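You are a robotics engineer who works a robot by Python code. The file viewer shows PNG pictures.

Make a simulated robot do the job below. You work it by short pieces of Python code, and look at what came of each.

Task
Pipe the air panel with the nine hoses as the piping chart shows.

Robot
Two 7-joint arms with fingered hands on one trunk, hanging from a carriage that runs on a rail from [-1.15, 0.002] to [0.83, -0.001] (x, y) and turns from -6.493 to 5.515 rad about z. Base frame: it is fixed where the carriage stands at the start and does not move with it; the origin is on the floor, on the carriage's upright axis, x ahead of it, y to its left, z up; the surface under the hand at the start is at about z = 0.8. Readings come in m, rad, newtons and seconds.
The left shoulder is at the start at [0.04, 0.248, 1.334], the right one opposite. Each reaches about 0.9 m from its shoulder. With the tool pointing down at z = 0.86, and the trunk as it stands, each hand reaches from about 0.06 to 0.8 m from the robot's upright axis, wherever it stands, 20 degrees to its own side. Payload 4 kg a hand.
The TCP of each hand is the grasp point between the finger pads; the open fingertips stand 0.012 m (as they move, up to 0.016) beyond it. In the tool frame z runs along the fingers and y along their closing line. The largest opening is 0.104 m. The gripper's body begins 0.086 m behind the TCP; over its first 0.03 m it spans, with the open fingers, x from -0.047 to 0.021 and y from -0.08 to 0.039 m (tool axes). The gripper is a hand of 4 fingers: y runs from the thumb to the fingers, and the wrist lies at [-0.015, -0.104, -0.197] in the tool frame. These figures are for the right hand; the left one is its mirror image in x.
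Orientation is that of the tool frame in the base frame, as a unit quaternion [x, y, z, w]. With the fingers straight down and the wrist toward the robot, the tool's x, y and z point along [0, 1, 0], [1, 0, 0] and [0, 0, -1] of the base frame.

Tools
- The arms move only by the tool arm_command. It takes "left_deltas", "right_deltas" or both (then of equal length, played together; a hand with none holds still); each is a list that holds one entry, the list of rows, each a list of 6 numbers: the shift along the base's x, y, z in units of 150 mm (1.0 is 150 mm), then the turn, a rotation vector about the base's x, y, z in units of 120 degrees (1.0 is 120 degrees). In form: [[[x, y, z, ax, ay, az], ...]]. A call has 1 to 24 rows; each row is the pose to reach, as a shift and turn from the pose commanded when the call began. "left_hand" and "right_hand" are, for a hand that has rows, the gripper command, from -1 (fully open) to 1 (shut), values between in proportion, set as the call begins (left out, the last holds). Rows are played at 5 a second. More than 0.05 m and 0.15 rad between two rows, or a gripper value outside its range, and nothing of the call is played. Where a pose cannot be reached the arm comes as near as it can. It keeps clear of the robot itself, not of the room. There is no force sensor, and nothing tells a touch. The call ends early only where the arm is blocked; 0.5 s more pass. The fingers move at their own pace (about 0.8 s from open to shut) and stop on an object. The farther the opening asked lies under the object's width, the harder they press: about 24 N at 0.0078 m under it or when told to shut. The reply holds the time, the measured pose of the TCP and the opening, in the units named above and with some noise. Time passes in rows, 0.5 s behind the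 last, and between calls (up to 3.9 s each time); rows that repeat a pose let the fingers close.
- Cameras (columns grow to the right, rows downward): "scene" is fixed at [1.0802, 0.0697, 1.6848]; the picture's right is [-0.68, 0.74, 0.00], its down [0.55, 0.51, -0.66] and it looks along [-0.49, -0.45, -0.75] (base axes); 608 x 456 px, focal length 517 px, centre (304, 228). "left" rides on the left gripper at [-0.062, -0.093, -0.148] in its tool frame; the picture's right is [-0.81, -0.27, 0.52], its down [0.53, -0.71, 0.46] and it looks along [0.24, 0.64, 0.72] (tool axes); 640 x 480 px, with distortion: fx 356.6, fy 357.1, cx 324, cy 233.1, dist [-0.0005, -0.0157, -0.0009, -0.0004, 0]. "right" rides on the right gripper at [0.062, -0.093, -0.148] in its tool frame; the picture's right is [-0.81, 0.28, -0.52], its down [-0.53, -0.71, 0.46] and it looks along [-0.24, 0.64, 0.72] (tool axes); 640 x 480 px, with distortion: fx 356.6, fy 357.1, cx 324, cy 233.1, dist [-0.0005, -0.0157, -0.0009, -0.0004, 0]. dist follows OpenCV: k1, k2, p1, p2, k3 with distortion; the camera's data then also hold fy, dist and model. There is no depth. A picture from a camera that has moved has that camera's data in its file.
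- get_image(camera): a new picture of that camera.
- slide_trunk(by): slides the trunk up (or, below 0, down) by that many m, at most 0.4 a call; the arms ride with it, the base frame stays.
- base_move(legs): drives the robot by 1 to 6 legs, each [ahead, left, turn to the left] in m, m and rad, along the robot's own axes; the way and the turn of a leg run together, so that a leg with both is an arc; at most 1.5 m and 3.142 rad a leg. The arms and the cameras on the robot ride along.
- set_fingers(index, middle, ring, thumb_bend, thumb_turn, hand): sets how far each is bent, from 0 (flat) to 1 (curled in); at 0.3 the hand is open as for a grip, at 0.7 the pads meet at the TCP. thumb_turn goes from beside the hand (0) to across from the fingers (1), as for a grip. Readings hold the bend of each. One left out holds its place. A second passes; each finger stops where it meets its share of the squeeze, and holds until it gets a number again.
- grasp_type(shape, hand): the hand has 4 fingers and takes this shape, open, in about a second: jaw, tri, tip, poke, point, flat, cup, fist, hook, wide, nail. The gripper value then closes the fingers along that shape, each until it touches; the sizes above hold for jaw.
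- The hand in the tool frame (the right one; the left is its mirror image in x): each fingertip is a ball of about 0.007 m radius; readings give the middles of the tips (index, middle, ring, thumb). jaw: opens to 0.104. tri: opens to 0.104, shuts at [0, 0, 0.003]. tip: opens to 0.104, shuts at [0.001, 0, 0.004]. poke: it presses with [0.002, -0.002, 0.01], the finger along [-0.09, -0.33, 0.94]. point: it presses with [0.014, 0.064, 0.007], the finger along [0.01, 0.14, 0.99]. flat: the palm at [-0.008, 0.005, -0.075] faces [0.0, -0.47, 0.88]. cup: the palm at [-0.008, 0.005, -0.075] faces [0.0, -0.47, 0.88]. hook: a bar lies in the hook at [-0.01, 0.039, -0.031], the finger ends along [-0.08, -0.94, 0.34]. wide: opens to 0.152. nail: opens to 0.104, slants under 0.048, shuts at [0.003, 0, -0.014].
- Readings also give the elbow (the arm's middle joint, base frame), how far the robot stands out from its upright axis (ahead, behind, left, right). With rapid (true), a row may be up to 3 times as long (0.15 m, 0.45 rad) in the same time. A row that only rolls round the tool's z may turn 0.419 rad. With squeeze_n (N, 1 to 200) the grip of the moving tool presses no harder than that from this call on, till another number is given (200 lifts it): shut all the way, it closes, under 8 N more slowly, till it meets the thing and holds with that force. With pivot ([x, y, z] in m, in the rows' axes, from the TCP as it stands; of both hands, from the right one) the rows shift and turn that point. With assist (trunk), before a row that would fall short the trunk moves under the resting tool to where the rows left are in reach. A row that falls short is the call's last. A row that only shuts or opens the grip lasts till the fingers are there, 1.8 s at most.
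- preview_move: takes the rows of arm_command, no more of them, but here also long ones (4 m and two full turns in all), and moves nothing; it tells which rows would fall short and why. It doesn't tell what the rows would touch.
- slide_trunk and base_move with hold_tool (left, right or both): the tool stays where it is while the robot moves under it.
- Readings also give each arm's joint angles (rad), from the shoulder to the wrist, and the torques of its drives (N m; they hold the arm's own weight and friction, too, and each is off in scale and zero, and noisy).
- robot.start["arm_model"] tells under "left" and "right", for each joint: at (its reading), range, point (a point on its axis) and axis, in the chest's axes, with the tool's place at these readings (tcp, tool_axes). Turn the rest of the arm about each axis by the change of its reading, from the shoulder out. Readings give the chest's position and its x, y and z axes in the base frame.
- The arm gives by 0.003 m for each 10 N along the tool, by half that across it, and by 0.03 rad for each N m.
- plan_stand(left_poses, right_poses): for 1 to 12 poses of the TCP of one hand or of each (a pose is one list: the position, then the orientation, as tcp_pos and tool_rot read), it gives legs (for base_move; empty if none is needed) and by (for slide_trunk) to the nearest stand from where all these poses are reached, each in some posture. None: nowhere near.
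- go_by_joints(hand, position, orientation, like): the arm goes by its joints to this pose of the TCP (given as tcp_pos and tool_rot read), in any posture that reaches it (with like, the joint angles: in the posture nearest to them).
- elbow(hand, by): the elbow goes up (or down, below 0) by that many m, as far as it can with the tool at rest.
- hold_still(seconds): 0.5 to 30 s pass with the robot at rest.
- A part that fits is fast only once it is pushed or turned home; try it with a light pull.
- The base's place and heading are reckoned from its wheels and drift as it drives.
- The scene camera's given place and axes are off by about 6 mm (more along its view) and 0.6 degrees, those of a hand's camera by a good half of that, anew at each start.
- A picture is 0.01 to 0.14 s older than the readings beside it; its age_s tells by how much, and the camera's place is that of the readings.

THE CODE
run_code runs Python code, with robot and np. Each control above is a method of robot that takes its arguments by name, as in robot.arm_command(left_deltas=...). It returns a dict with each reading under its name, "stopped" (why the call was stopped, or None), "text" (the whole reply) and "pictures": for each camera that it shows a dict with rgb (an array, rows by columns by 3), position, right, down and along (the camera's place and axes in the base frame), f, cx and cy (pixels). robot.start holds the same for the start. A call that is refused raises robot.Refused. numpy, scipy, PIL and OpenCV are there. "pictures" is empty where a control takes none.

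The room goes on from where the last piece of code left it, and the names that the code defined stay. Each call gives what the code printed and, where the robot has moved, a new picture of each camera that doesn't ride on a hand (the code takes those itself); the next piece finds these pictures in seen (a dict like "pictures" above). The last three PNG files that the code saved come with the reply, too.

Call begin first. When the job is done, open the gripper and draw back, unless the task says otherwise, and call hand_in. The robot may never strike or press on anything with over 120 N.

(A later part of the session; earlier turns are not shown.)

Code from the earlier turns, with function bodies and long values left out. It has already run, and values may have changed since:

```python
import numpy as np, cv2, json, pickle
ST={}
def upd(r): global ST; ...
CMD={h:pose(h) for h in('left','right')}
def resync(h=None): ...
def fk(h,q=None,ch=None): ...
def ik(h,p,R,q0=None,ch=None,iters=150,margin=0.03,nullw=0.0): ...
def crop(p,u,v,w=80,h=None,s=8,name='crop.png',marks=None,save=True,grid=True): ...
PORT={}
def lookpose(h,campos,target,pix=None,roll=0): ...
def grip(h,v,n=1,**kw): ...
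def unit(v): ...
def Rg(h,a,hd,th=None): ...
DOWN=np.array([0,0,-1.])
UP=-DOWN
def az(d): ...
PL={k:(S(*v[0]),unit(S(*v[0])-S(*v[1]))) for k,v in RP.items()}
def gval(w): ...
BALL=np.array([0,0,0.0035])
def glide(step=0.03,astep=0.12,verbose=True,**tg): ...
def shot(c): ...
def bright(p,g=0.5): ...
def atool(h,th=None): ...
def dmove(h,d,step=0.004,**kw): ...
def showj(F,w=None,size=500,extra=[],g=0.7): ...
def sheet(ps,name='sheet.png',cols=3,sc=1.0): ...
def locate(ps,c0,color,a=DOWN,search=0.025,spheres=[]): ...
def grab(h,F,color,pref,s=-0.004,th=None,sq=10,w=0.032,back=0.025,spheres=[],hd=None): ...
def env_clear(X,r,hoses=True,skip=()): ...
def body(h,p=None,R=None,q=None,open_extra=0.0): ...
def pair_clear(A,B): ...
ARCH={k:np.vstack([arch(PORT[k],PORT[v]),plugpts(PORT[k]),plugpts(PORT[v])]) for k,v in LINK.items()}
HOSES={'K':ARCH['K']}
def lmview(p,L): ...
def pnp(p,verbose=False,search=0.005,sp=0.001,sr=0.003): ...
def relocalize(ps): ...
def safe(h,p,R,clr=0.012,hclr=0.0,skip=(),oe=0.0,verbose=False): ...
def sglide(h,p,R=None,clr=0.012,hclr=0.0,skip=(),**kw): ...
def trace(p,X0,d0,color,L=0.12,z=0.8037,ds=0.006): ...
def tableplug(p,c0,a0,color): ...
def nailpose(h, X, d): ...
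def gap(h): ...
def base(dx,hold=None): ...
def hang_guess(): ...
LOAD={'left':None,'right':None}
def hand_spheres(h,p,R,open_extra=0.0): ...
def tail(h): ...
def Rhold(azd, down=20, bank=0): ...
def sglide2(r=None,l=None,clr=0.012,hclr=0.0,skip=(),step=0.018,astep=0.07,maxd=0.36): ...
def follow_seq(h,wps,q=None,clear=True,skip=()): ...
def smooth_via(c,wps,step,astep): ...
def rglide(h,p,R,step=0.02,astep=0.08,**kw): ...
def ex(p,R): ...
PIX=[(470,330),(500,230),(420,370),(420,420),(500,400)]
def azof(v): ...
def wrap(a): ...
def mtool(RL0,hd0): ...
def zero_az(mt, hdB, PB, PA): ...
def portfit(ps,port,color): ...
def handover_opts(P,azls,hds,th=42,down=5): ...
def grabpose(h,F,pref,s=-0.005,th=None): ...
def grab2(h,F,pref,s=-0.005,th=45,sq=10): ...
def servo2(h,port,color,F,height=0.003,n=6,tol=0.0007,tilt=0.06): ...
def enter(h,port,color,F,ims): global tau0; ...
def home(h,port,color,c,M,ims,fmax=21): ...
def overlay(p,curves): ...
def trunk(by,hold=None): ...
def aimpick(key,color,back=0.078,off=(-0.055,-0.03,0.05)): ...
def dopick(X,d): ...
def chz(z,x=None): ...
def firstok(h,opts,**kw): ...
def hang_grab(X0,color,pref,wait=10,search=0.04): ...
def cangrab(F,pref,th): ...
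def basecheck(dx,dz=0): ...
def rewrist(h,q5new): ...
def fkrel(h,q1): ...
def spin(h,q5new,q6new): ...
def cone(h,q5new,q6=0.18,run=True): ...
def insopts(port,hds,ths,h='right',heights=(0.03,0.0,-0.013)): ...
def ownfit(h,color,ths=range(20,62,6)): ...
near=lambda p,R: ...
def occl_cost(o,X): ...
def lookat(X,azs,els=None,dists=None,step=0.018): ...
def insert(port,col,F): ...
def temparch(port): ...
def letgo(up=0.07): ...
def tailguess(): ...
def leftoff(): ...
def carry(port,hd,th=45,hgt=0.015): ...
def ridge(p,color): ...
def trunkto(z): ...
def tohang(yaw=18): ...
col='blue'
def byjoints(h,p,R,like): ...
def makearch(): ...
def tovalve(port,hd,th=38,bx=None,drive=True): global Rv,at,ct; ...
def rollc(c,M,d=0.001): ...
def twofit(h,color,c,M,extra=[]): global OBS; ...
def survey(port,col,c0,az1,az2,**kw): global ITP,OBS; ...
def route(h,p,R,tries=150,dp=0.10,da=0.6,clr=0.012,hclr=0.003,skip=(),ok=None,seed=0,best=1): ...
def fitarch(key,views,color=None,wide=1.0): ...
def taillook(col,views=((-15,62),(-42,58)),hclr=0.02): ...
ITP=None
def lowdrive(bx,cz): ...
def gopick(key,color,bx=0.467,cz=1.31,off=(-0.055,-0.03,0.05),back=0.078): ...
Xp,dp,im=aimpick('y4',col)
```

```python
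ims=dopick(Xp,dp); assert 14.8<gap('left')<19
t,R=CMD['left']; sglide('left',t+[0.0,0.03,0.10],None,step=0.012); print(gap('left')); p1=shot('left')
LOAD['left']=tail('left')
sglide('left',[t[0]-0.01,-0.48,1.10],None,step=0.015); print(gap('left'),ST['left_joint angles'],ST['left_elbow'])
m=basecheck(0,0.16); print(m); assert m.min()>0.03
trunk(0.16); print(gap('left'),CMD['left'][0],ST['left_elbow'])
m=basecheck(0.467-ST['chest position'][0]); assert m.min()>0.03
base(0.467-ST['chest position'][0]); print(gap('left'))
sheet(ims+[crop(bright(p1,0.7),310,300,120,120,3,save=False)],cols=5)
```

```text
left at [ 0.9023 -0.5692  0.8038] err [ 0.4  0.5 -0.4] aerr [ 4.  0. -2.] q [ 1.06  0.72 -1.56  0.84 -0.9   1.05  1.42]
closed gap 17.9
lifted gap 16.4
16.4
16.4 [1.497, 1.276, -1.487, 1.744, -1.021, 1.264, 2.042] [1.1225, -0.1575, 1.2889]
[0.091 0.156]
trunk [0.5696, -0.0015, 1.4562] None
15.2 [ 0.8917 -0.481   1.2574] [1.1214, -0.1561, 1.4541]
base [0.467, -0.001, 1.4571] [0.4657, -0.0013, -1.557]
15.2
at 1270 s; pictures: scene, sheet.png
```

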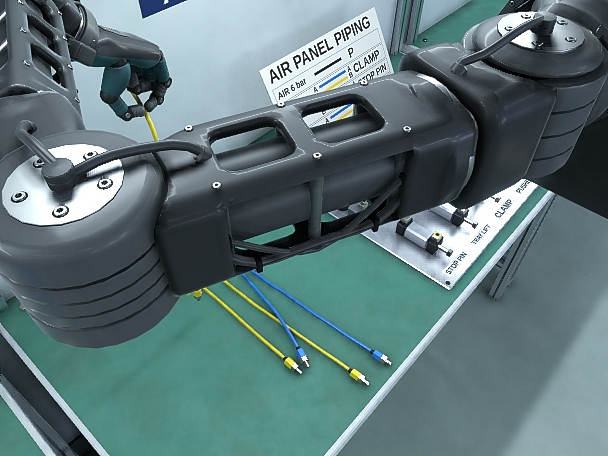

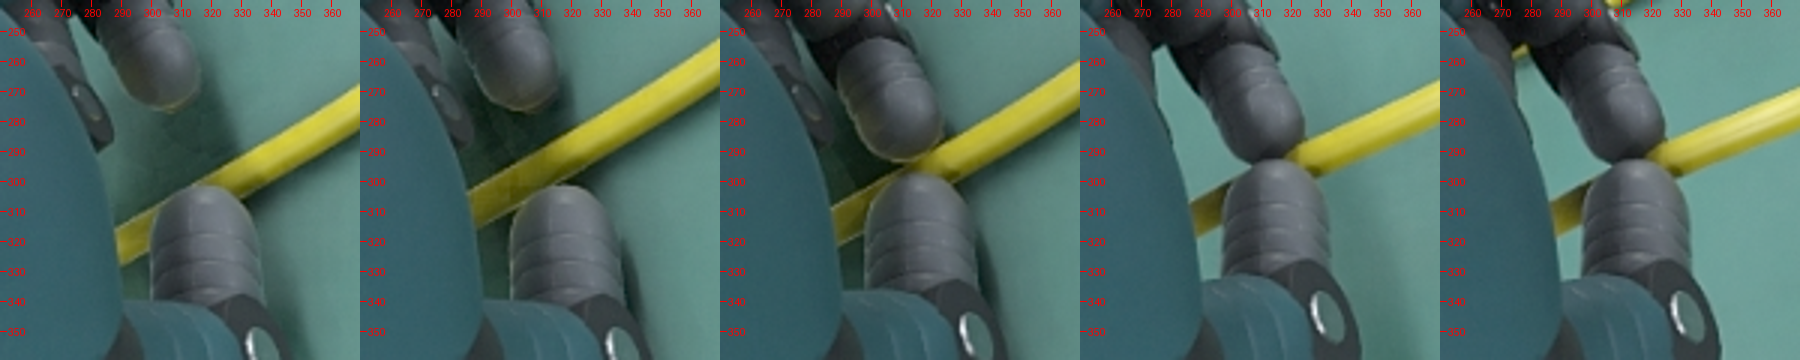

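```python
upd(robot.elbow(hand='left',by=-0.12)); resync(); print(ST['left_joint angles'],ST['left_elbow'],gap('left'))
trunk(1.52-ST['chest position'][2])
tohang(12)
Fh=hang_grab(hang_guess(),col,-60,wait=7)
sheet(showj(Fh,w=90,size=450)+[v.p for v in Fh['views']],cols=4); print(ST['right_joint angles'])
```

```text
[0.693, 1.037, -0.436, 1.744, -1.374, 1.599, 2.175] [0.9938, -0.1693, 1.3375] 15.2
trunk [0.4667, -0.001, 1.5184] None
route left 19 [0.056 0.319 0.224 0.069] [ 0.04  0.65 -0.78  2.37 -1.06 -1.22  1.28]
15.2 [-0.274, 0.243, -0.48, 2.36, -1.169, -0.803, 1.044] [0.7793, 0.0218, 1.2054]
route right 0 [0.123 0.062 0.173 0.278] [ 0.55  0.64 -1.29  1.54  0.41 -0.18  1.49]
first [ 0.5697 -0.4981  0.9534] 0.7
route right 0 [0.13  0.051 0.111 0.152] [-0.27 -0.25 -0.61  1.5  -1.3  -0.86  2.33]
locate [ 0.5903 -0.5093  0.9269] [-0.038  0.005 -0.999] corner az 43 col [0.72, 0.71] res 2.3 [np.float64(0.176), np.float64(0.123)]
[-0.035, -0.005, -0.925, 1.499, -1.019, -1.148, 2.473]
at 1310 s; pictures: scene, sheet.png
```

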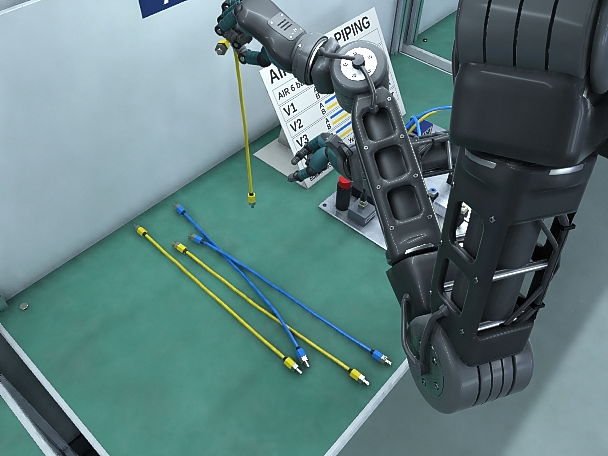

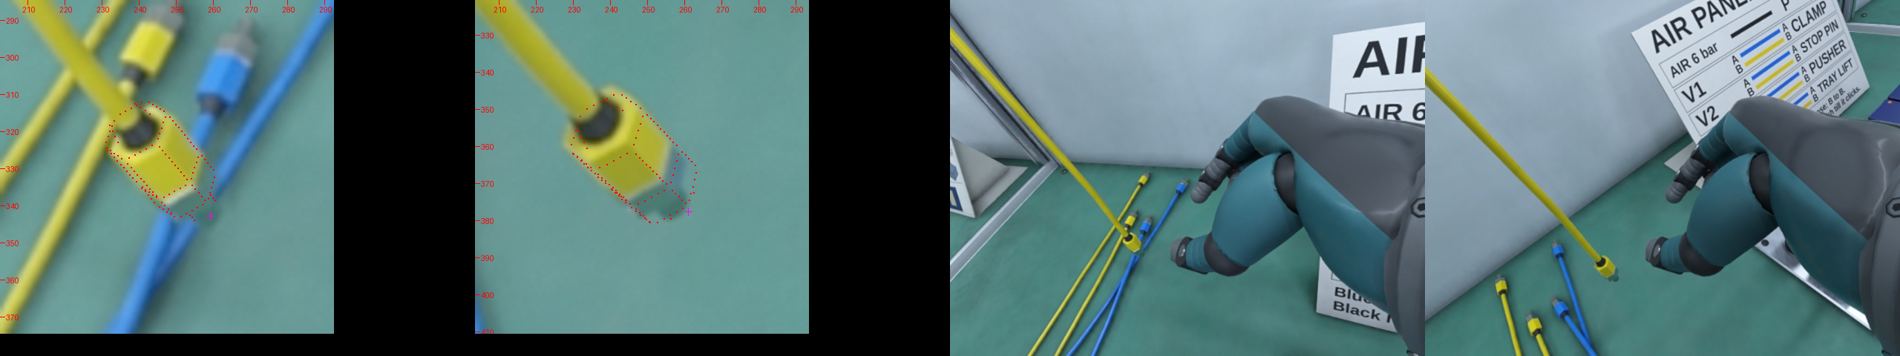

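```python
upd(robot.hold_still(seconds=6)); a=shot('left'); s=shot('scene'); b=shot('right')
sheet([a,crop(bright(a,0.7),310,300,150,112,4,save=False),crop(bright(s,0.7),245,45,120,90,5,save=False)]); print(gap('left'),np.array(ST['left_fingertips']))
```

```text
15.9 [[-0.004   0.0033 -0.0136]
 [ 0.0073 -0.0035 -0.0571]
 [ 0.025  -0.0056 -0.0635]
 [-0.0019 -0.0124 -0.0151]]
at 1316 s; pictures: scene, sheet.png
```

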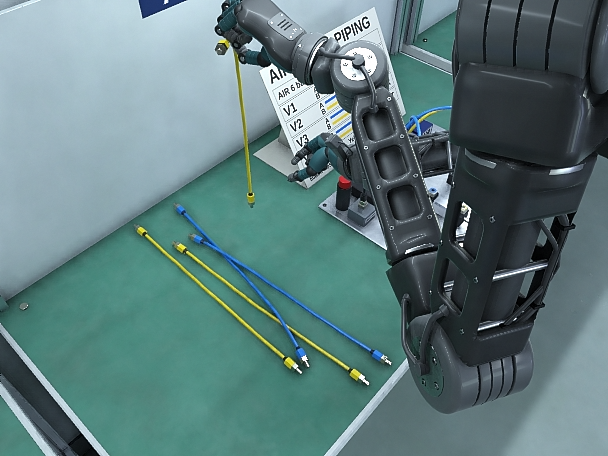

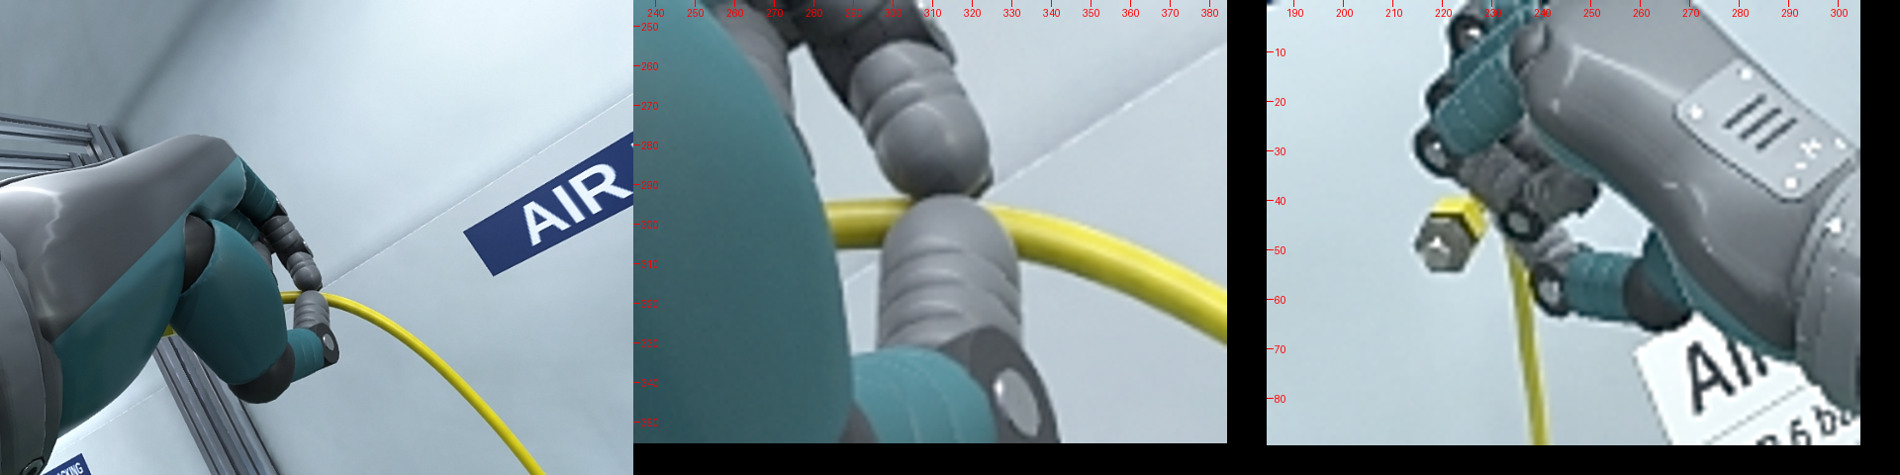

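```python
X1=Fh['c']; vs=[]
for hd,th,back in((-55,48,0.07),(-10,48,0.08)):
    R=Rg('right',DOWN,az(hd),th); firstok('right',[(X1-R.apply(BALL+[0,0,back]),R)]); upd(robot.hold_still(seconds=2)); vs.append(shot('right'))
Fh=locate(vs,X1,col,search=0.02); ims=showj(Fh,w=80,size=400)
pref=-60 if cangrab(Fh,-60,45) else -15
assert cangrab(Fh,pref,45)
ims+=grab('right',Fh,col,pref,s=-0.0045,th=45); sheet(ims,cols=5); print(ST['right_joint angles'])
```

```text
route right 0 [0.13  0.086 0.126 0.285] [ 0.04 -0.12 -0.91  1.24 -1.08 -1.08  2.59]
route right 0 [0.119 0.038 0.148 0.454] [ 0.32  0.35 -1.08  1.41 -0.28 -0.41  1.96]
locate [ 0.5917 -0.5118  0.9303] [-0.006  0.067 -0.998] corner az 45 col [0.77, 0.78] res 0.6 [np.float64(0.163), np.float64(0.154)]
45 -75 None False right hand would fall short: row 10, 11 (row 10: the arm would meet the robot's body; short by 0.006 m and 0.122 rad; the last pose is in reach with the trunk moved by -0.1 m; with assist the robot lo
45 -15 (array([ 0.39,  0.09, -1.12,  1.09, -0.37, -0.49,  2.08]), array([0.119, 0.043, 0.17 , 0.494])) True 
grab shift [-0.4  0.1  0.1] col 0.61 [np.float64(0.13)]
closed 0.0084 [0.0013 0.0084 0.0036] [ 0.     -0.0141  0.0028] gap 22.6
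[0.456, 0.115, -1.23, 1.086, -0.365, -0.51, 2.183]
at 1328 s; pictures: scene, sheet.png
```

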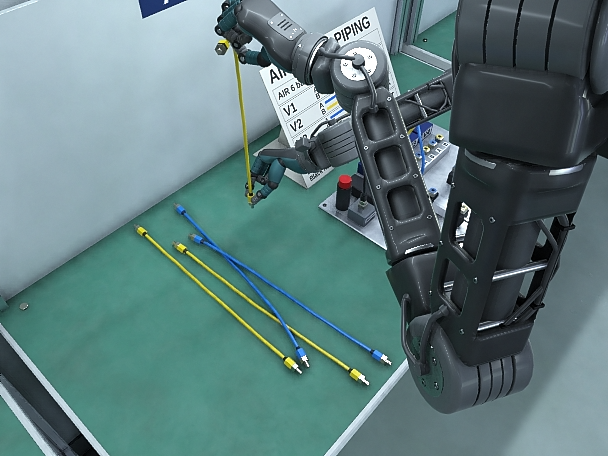

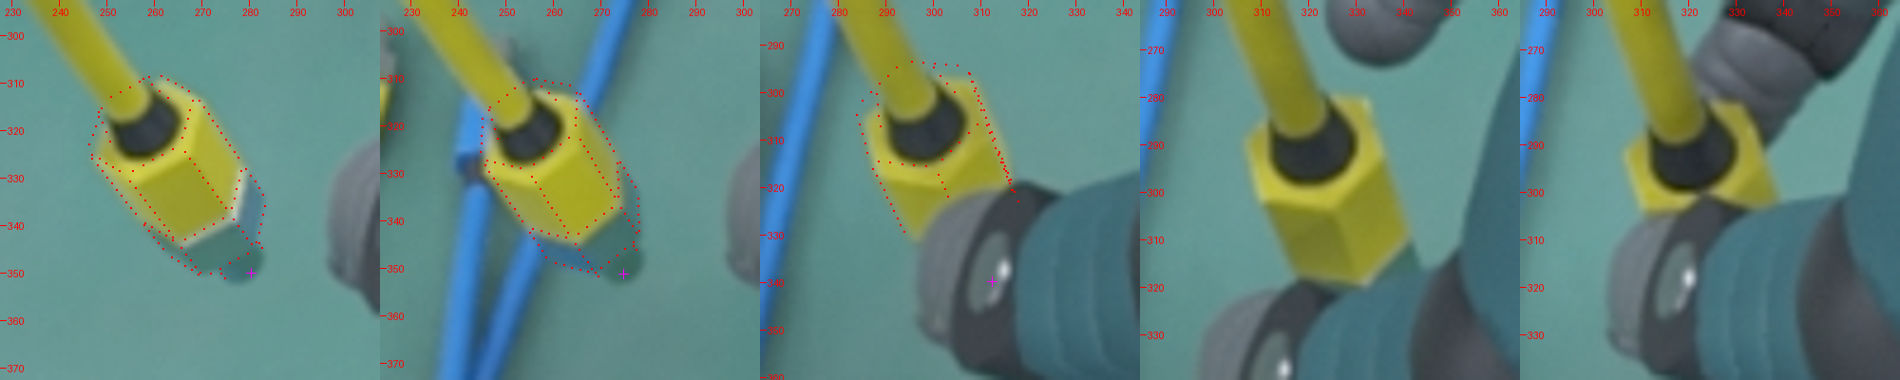

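```python
def regrab(dz,dy=0,th=45):
    grip('right',gval(0.032),n=4); R=CMD['right'][1]; dmove('right',R.apply(atool('right',th)*dz+[0,dy,0])); upd(robot.hold_still(seconds=2.5))
    p0=shot('right'); grip('right',1.0,n=4,squeeze_n=10); p1=shot('right'); print('gap',gap('right'),np.array(ST['right_fingertips'])[[0,3]])
    return [crop(bright(x,0.7),325,300,80,80,5,save=False) for x in(p0,p1)]
sheet(regrab(0.003),cols=2)
```

```text
gap 24.4 [[ 0.0003  0.0112  0.0039]
 [ 0.0007 -0.0131  0.0023]]
at 1335 s; pictures: scene, sheet.png
```

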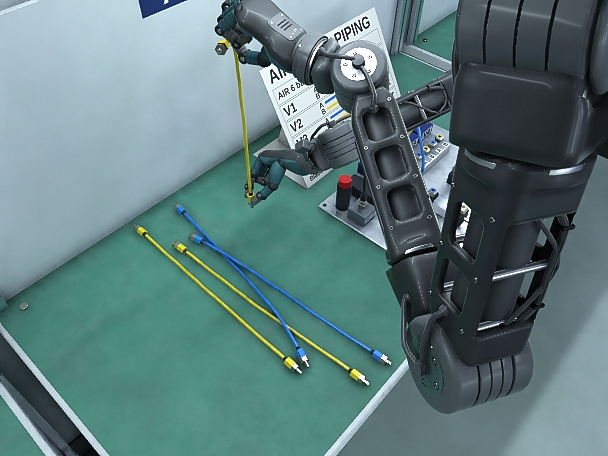

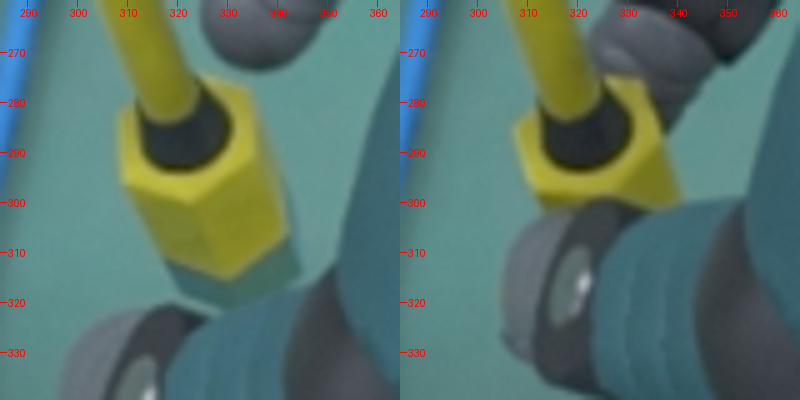

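```python
makearch(); a=shot('left'); s=shot('scene'); sheet([a,shot('right'),crop(bright(s,0.7),260,100,240,180,2,save=False)])
```

```text
route right 0 [0.139 0.054 0.05  0.596] [ 0.31  0.49 -1.08  1.92 -0.18 -0.87  1.89]
23.8 [0.445, 0.539, -1.232, 1.911, -0.192, -0.902, 2.056]
route left 0 [0.183 0.34  0.074 0.041] [-0.58  0.74  0.06  2.33  0.45 -0.45  1.47]
15.0 24.1 [-0.565, 0.742, 0.056, 2.325, 0.447, -0.454, 1.47] [0.9352, 0.0693, 1.3027]
at 1345 s; pictures: scene, sheet.png
```

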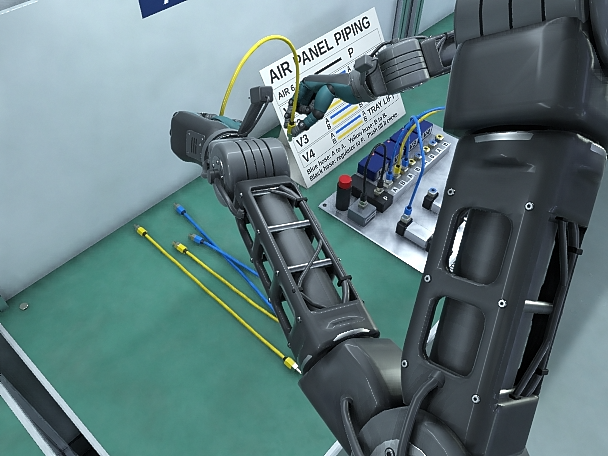

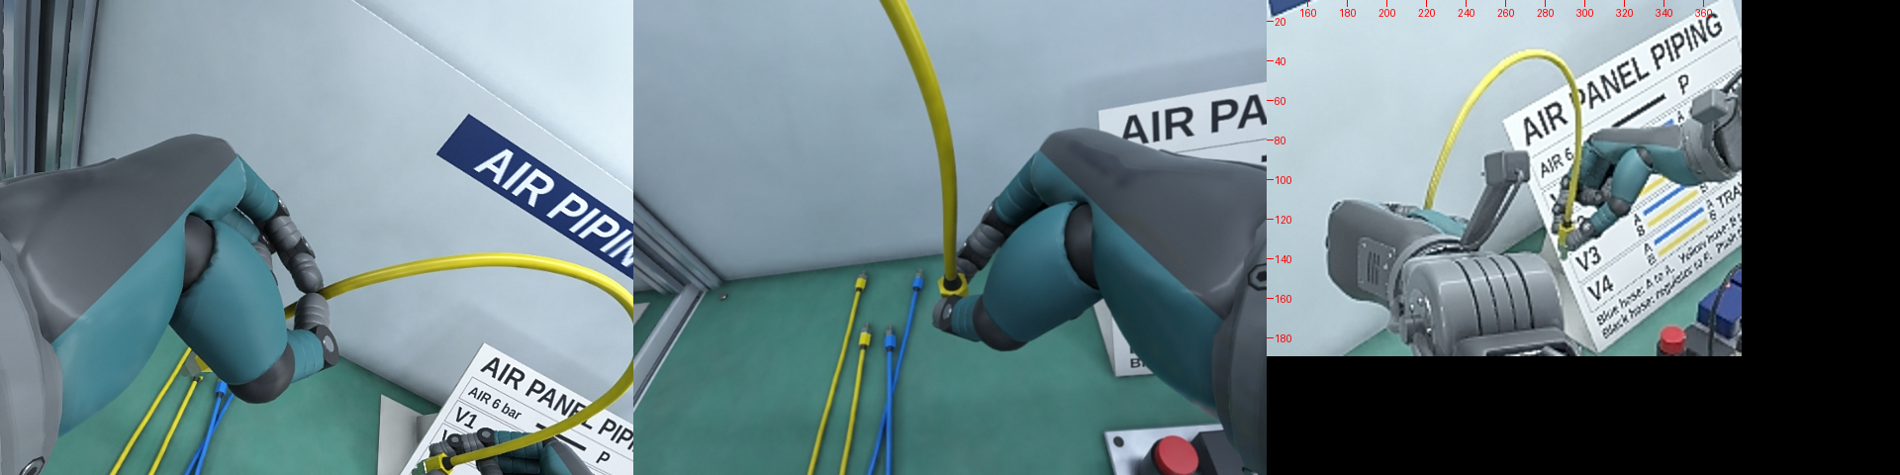

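```python
port='V2B'; c0=tovalve(port,40)
Fj=survey(port,col,c0,[95,100,90,105],[58,52,65])
```

```text
moved [0.188 0.149 0.18 ] gaps 15.0 24.1
[0.189 0.118]
base [0.2428, -0.0008, 1.5217] [0.2401, -0.001, -1.547]
15.0 24.1
route right 0 [0.195 0.093 0.157 0.043] [ 1.65  0.57 -2.52  1.74  0.91  0.25  1.34]
24.1 [1.642, 0.583, -2.512, 1.751, 0.88, 0.246, 1.354]
moved [0.094 0.041 0.219] gaps 15.0 24.1
reloc 18 [-2.3  1.2 -1.1] rms 0.27
reloc 17 [ 0.   0.  -0.1] rms 0.27
24.5 [1.121, 0.565, -2.293, 1.421, 0.777, 0.29, 1.171] [-0.888, 0.389, -0.136, 2.26, 0.091, -0.161, 1.292]
Traceback (most recent call last):
  File "code194", line 2, in <module>
    Fj=survey(port,col,c0,[95,100,90,105],[58,52,65])
  File "code170", line 4, in survey
    v1=lookat(X,az1,**kw); v2=lookat(X,az2,**kw); vr=pnp(shot('right'),verbose=True); T=toolpose(vr); OBS=v2
  File "code148", line 12, in lookat
    p,R=planlook('left',X,azs,els=els,dists=dists,extra=extra,pixs=PIX,hclr=0.008)
        ~~~~~~~~^^^^^^^^^^^^^^^^^^^^^^^^^^^^^^^^^^^^^^^^^^^^^^^^^^^^^^^^^^^^^^^^^^
  File "code79", line 69, in planlook
    raise RuntimeError(f'no view ({len(cand)} candidates)')
RuntimeError: no view (537 candidates)
at 1361 s; pictures: scene, pre.png
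```

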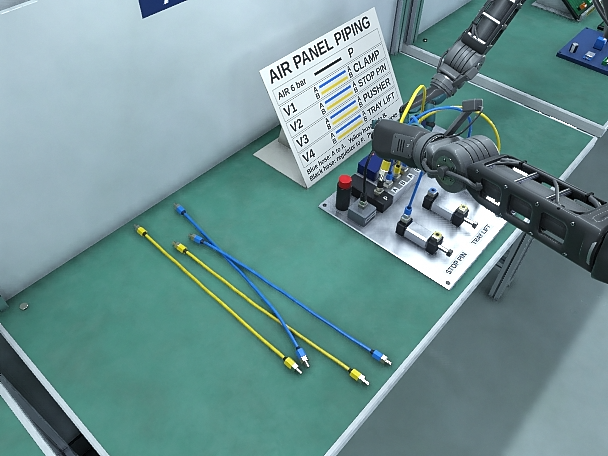

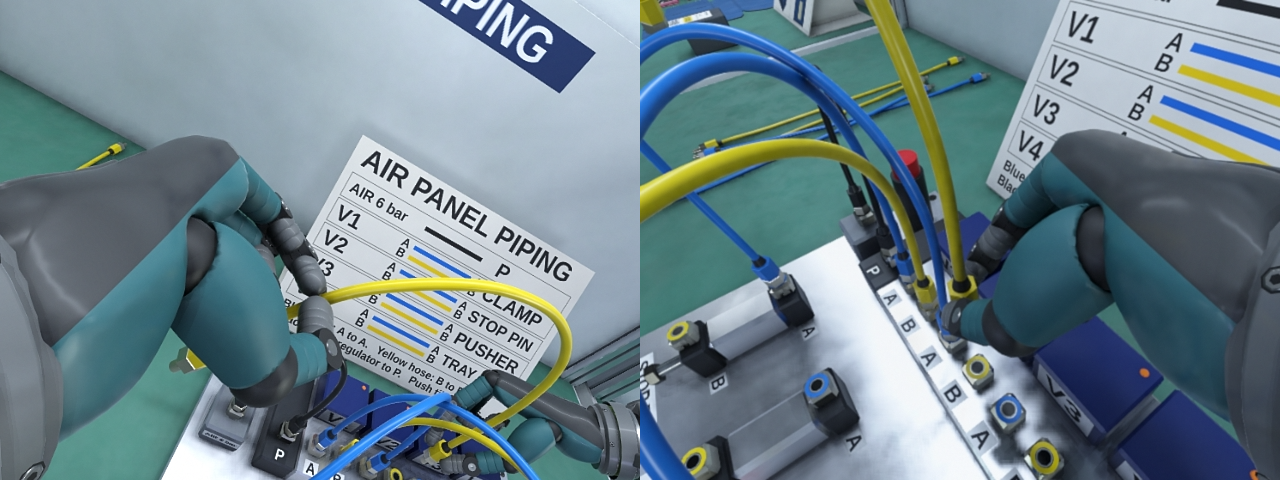

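```python
def lookcands(X,azs,els,dists,hclr=0.012):
    h='left'; hold=LOAD['left'] is not None; B=body('right'); cand=[]
    for ia,azd in enumerate(np.atleast_1d(azs)):
      for el in els:
        for dist in dists:
          cp=X+dist*(np.cos(np.radians(el))*az(azd)+[0,0,np.sin(np.radians(el))]); oc=occl_cost(cp,X)
          for pix in PIX:
            for roll in range(-120,61,20):
                p,R=lookpose(h,cp,X,pix,roll); A=hand_spheres(h,p,R); d,dh=env_clear(*A)
                if d.min()<0.018 or dh.min()<hclr or pair_clear(A,B)<0.02: continue
                cost=0.6*(R*CMD[h][1].inv()).magnitude()+0.02*(el-25)+6*(dist-0.24)+0.1*ia+(ex(p,R) if hold else 0)+oc+15*max(0,0.03-dh.min())
                cand.append((cost,p,R,(int(azd),el,dist,pix,roll,round(oc,2),round(dh.min(),3))))
    cand.sort(key=lambda t:t[0]); return cand
def lookat(X,azs,els=None,dists=None,step=0.018,hclr=0.012):
    hold=LOAD['left'] is not None
    els=els or ((30,38,46) if hold else (25,32,40)); dists=dists or ((0.31,0.34,0.37) if hold else (0.24,0.28,0.32))
    for cost,p,R,info in lookcands(X,azs,els,dists,hclr)[:25]:
        q,e=ik('left',p,R,np.array(ST['left_joint angles']))
        if e>0.002: continue
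        try: w=route('left',p,R,tries=40,dp=0.07,da=0.25,hclr=0.008,ok=(lambda p_,R_:np.linalg.norm(p_-X)<0.30 or np.allclose(p_,p)) if hold else None)
        except RuntimeError: continue
        print('look',info,round(cost,2),p.round(3))
        for x in w: glide(left=x,step=step,astep=0.08,verbose=False)
        upd(robot.hold_still(seconds=0.6)); return pnp(shot('left'),verbose=True)
    raise RuntimeError('no view')
rglide('left',[0.37,-0.22,1.08],Rhold(220,28),step=0.018,astep=0.08,hclr=0.012,dp=0.04,da=0.2); print(gap('right'))
Fj=survey(port,col,c0,[95,90,100,85],[55,50,60])
```

```text
Traceback (most recent call last):
  File "code195", line 26, in <module>
    rglide('left',[0.37,-0.22,1.08],Rhold(220,28),step=0.018,astep=0.08,hclr=0.012,dp=0.04,da=0.2); print(gap('right'))
    ~~~~~~^^^^^^^^^^^^^^^^^^^^^^^^^^^^^^^^^^^^^^^^^^^^^^^^^^^^^^^^^^^^^^^^^^^^^^^^^^^^^^^^^^^^^^^^
  File "code101", line 26, in rglide
    for w in route(h,p,R,**kw): glide(**{h:w},step=step,astep=astep,verbose=False)
             ~~~~~^^^^^^^^^^^^
  File "code177", line 18, in route
    raise RuntimeError(f'no route {why}')
RuntimeError: no route {'joint': 115, 'ik': 32, 'hose': 3}
at 1361 s; pictures: none, as the robot has not moved
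```

```python
print(ST['left_elbow']); upd(robot.elbow(hand='left',by=0.15)); resync('left'); print(ST['left_joint angles'],ST['left_elbow'],gap('left'))
rglide('left',[0.37,-0.22,1.08],Rhold(220,28),step=0.018,astep=0.08,hclr=0.012,dp=0.04,da=0.2); print(gap('right'))
Fj=survey(port,col,c0,[95,90,100,85],[55,50,60])
```

```text
[0.6069, 0.1827, 1.3079]
[-0.351, 1.131, -0.873, 2.264, -1.103, -0.724, 2.997] [0.7758, 0.0044, 1.3628] 15.0
route left 19 [0.135 0.064 0.265 0.02 ] [-1.13  0.29 -0.29  2.19  0.97  0.28  0.25]
23.5
route left 0 [0.02  0.043 0.166 0.034] [-0.6  -0.33 -0.54  0.99  0.93  1.35  0.39]
look (95, 30, 0.34, (500, 400), -80, np.float64(0.0), np.float64(0.09)) 1.21 [ 0.25  -0.195  0.927]
pnp 10 d [-2.1 -0.7  0.3 -1.2 -2.9 -0.4] rms 0.11
route left 0 [0.026 0.034 0.172 0.412] [-0.21  0.79 -1.25  1.88  2.25  0.79 -0.2 ]
look (55, 38, 0.37, (500, 230), -80, np.float64(0.0), np.float64(0.034)) 2.5 [ 0.322 -0.2    0.929]
pnp 18 d [-2.3  0.9 -0.4 -0.3 -1.7  0.5] rms 0.09
pnp 12 d [-0.1  1.2 -0.1  2.   0.7 -1.5] rms 0.11
[ 0.5  0.6 17.3] [ 0.006  0.005 -1.   ] [0.187 0.219 0.194] in tool [-1.  -0.1  5.8] [-0.61 -0.    0.79] 23.1 15.0
at 1383 s; pictures: scene, sheet.png
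```

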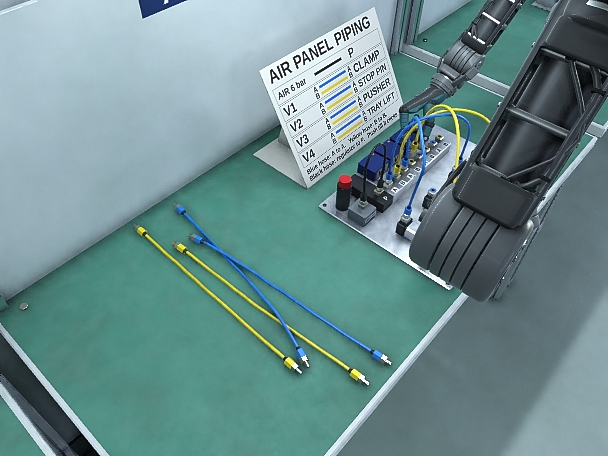

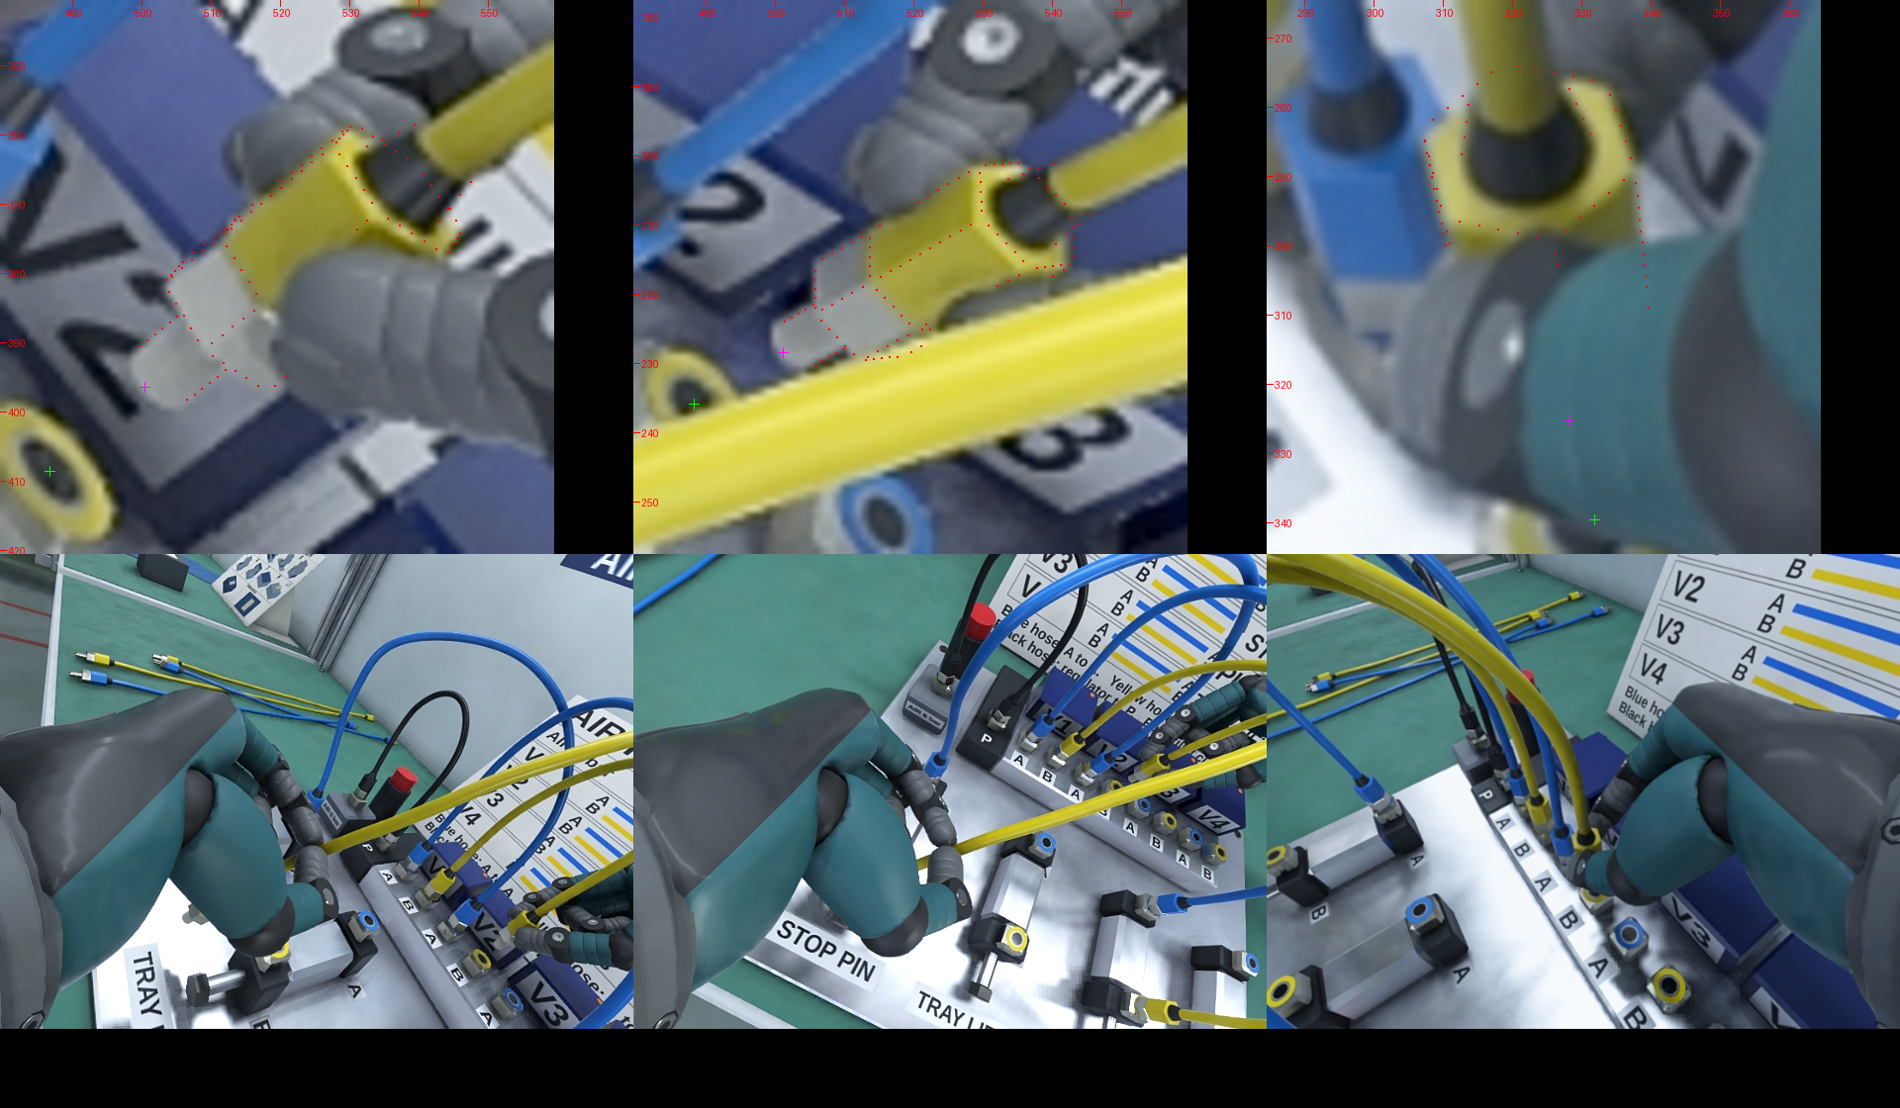

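```python
PIX=[(470,330),(420,370),(420,420),(500,400)]
OBS=lookat(PORT[port]+[0,0,0.015],[72,78,66])
F=twofit('right',col,Fj['c'],Fj['M']); print(((F['tip']-PORT[port])*1000).round(1),F['a'].round(3),F['each'])
c,M,ok=insert(port,col,F)
```

```text
route left 0 [0.02  0.032 0.156 0.687] [-0.2   0.44 -1.33  1.61  1.96  1.26  0.08]
look (72, 38, 0.34, (470, 330), -80, np.float64(0.0), np.float64(0.04)) 1.61 [ 0.28  -0.228  0.931]
pnp 16 d [-1.9  0.3 -0.8 -1.4 -2.7  0.4] rms 0.08
[ 0.3 -0.4 16.6] [ 0.011 -0.007 -1.   ] [np.float64(0.22), np.float64(0.204)]
aligned [0.1 0.3 6.7] [ 0.004 -0.001 -1.   ]
servo [0.  0.3 3.3] [ 0.009  0.009 -1.   ] [0.211 0.188] in tool [-1.6  0.1  5.8] [-0.61  0.01  0.8 ] 22.3
nom 2.0 depth 1.4 lat -0.2 a [-0.   -0.02 -1.  ] F [ 0.5  0.3 -0.1] gap 23.6 sc 0.22
nom 4.0 depth 2.2 lat -0.0 a [-0.02 -0.01 -1.  ] F [-0.3  0.3  2.5] gap 23.6 sc 0.22
nom 7.0 depth 4.3 lat 0.1 a [-0.03  0.   -1.  ] F [ 0.1 -0.2  5.9] gap 22.7 sc 0.22
nom 10.0 depth 6.3 lat 0.5 a [-0.05 -0.01 -1.  ] F [-1.7  1.6  9.7] gap 22.7 sc 0.23
home depth 7.8 a [-0.02  0.01 -1.  ] F [-1.9  1.6 11.9] gap 21.7 sc 0.22
home depth 8.6 a [-0.02  0.   -1.  ] F [-0.8  1.7 15.3] gap 22.6 sc 0.22
home depth 14.1 a [ 0.03  0.09 -1.  ] F [-0.6  1.7 14.4] gap 22.6 sc 0.20
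pull [ 1.5 -2.3 -5.7] depth 13.8
holds True
at 1396 s; pictures: scene, sheet.png
```

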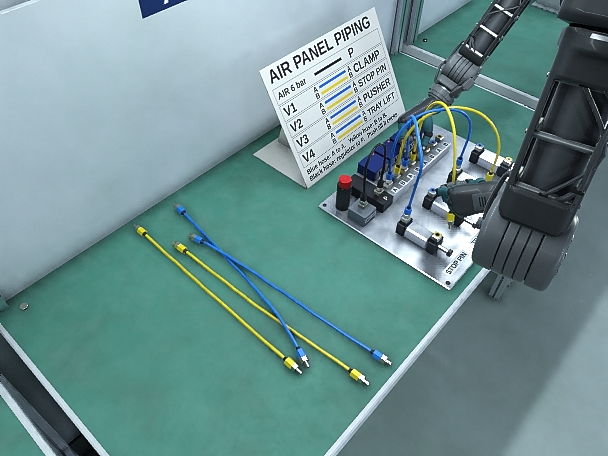

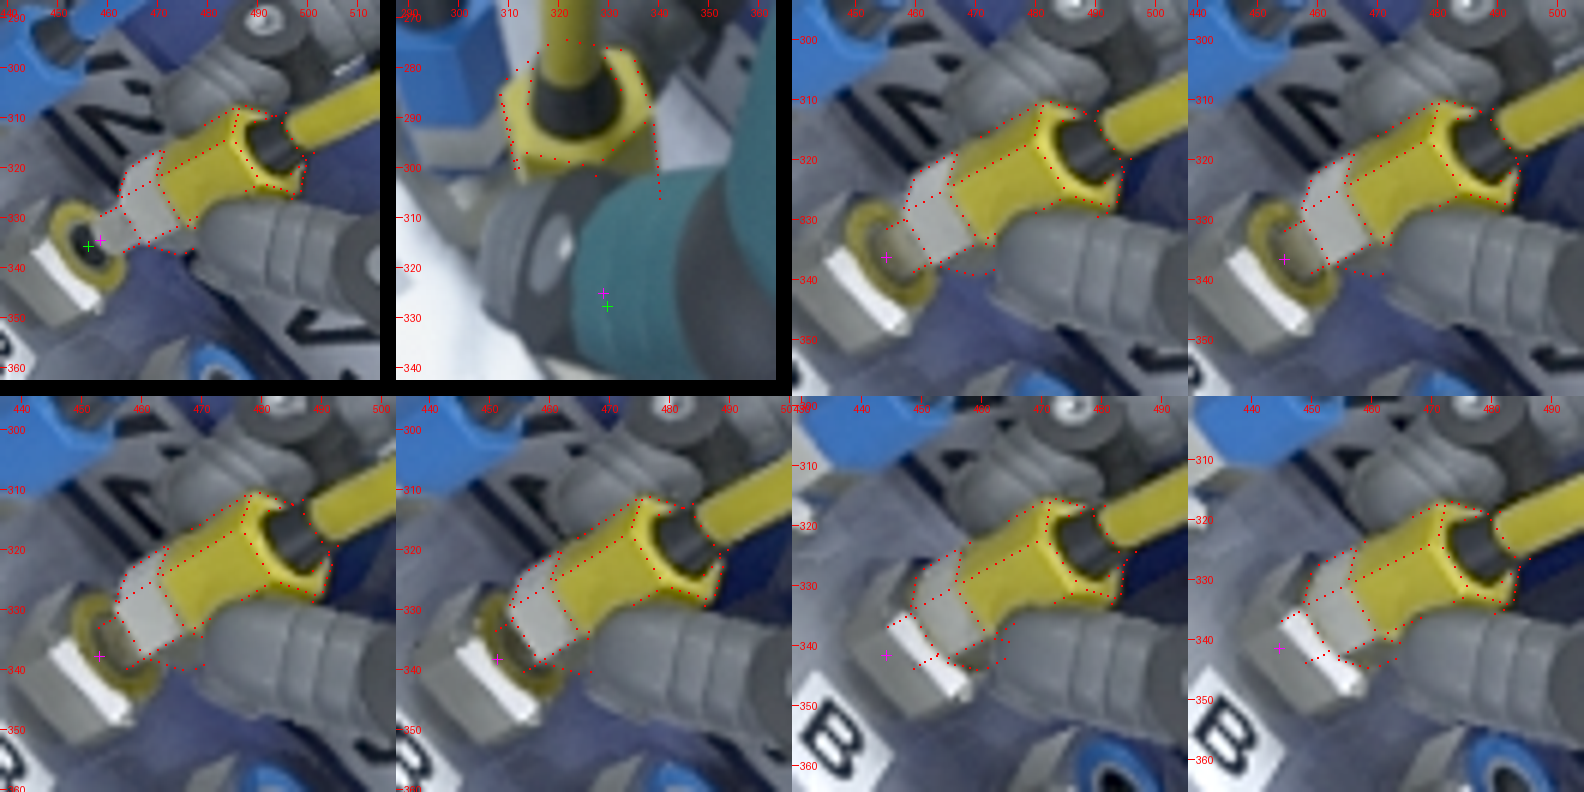

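```python
def present(port,col,P,R,cz=1.55):
    global ITP
    ITP=None; letgo(0.10)
    t,_=CMD['left']; rglide('left',[t[0]+0.02,t[1]+0.01,1.02],CMD['left'][1],step=0.018,astep=0.08,hclr=0.008,dp=0.03,da=0.2)
    rglide('left',P,R,step=0.018,astep=0.08,hclr=0.008,dp=0.03,da=0.3)
    if cz-ST['chest position'][2]>0.01: trunk(cz-ST['chest position'][2],'left')
    temparch(port); ARCH['tmp']=HOSES['tmp']
    v0=shot('right')
    Pp=PORT[port]; rglide('right',[Pp[0]-0.03,-0.33,1.18],Rg('right',DOWN,az(0),45),step=0.02,hclr=0.015); upd(robot.hold_still(seconds=1))
    vs=[v0,shot('left'),shot('right'),shot('scene')]; ks=[k for k in HOSES if k[0]=='V']
    for k in ks: fitarch(k,vs,wide=2)
    fitarch('tmp',vs,color=col,wide=2)
    sheet([overlay(x,[HOSES[k] for k in ks+['tmp']]) for x in vs],cols=2); print(gap('left'))
present(port,col,[0.33,-0.19,1.05],Rhold(182,0))
```

```text
route left 0 [0.033 0.038 0.222 0.531] [-0.27  0.6  -1.32  1.98  1.98  1.36 -0.1 ]
route left 0 [0.073 0.042 0.239 0.527] [ 0.12  0.96 -1.61  1.71  0.87  0.97  1.09]
trunk [0.242, -0.0005, 1.5473] None
route right 0 [0.188 0.082 0.224 0.1  ] [ 0.07  1.2  -0.97  2.41 -0.07 -0.54  1.91]
V1A [-32.  12. -17.   5.  -7.  -0.] 1191
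V1B [ -4.   1.   4.  -4. -11.   1.] 1039
V2A [ -4.  -7.  16.  -5. -13.  -4.] 1047
tmp [ 33.  -4. -31.  13.  -7.  19.] 1011
15.7
at 1414 s; pictures: scene, sheet.png
```

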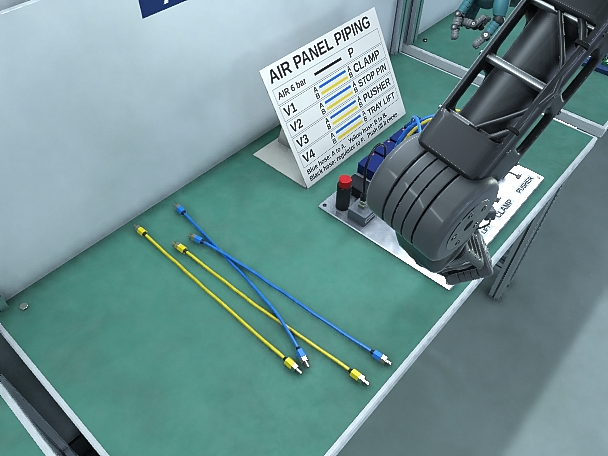

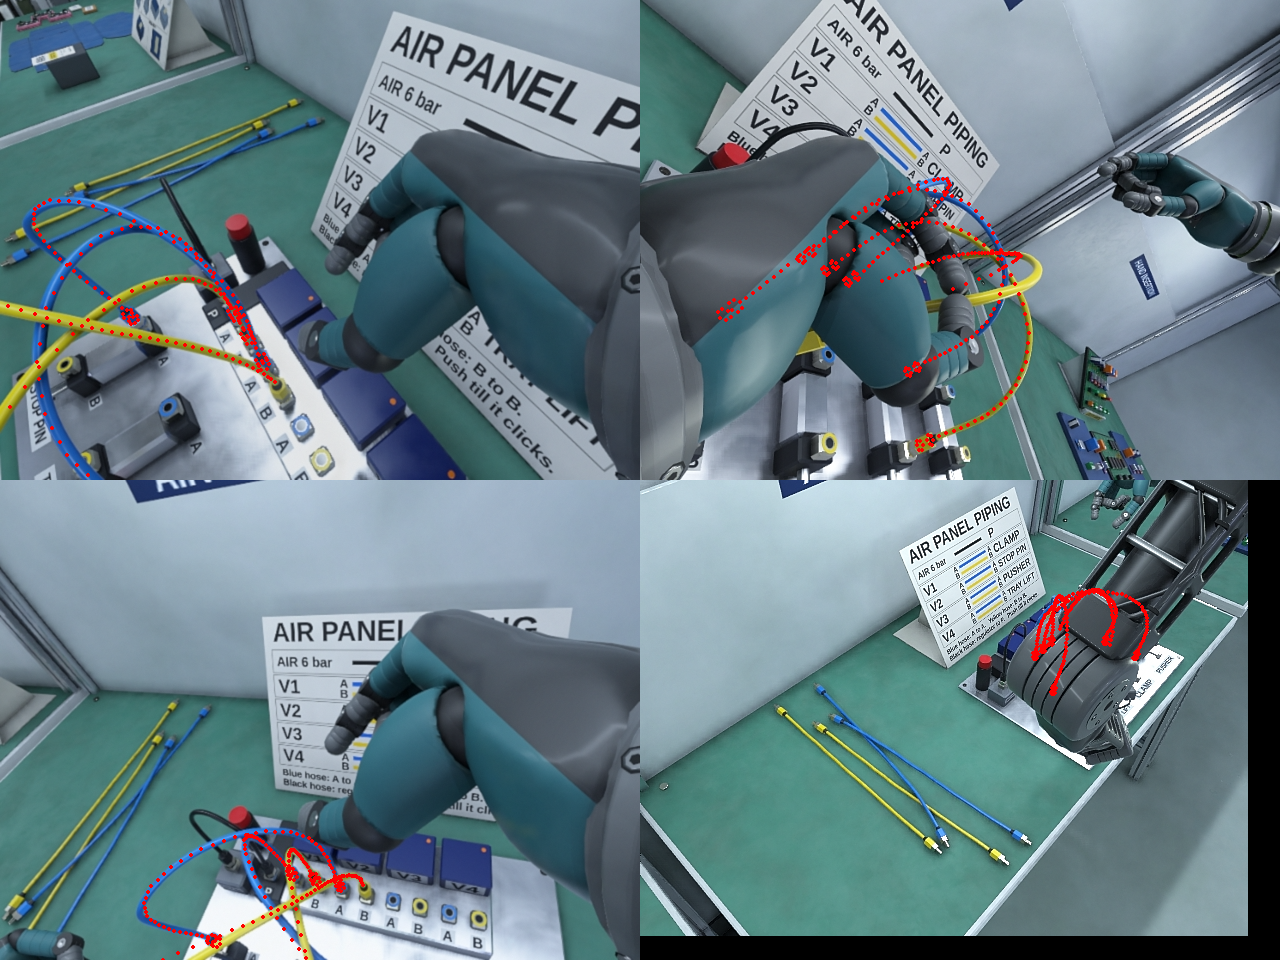

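```python
def widen(d=0.02):
    H=HOSES['tmp'][:49]; s=np.linspace(0,1,49); u=unit(np.r_[(H[-1]-H[0])[:2],0]); w=np.cross(UP,u); f=np.sin(np.pi*s**2.2)
    HOSES['tmp']=np.vstack([H,H+np.outer(f*d,unit(w+0.5*u+0.3*UP))])
widen(); Fa=taillook(col,hclr=0.015)
```

```text
route right 16 [0.141 0.019 0.043 0.137] [-0.95 -0.01 -0.36  1.77 -0.78  0.31  1.59]
route right 2 [0.111 0.059 0.027 0.035] [-1.12 -0.3  -0.41  1.62  0.13  0.57  0.58]
locate [ 0.3831 -0.1881  0.9863] [ 0.553  0.062 -0.831] corner az 32 col [0.46, 0.45] res 0.5 [np.float64(0.152), np.float64(0.205)]
refit [ 0.3832 -0.1881  0.9863] [ 0.56  0.07 -0.82] 32 [np.float64(0.152), np.float64(0.206)]
[-0.632, 0.236, -1.079, 1.616, 1.367, 1.047, -0.113]
at 1427 s; pictures: scene, sheet.png
```

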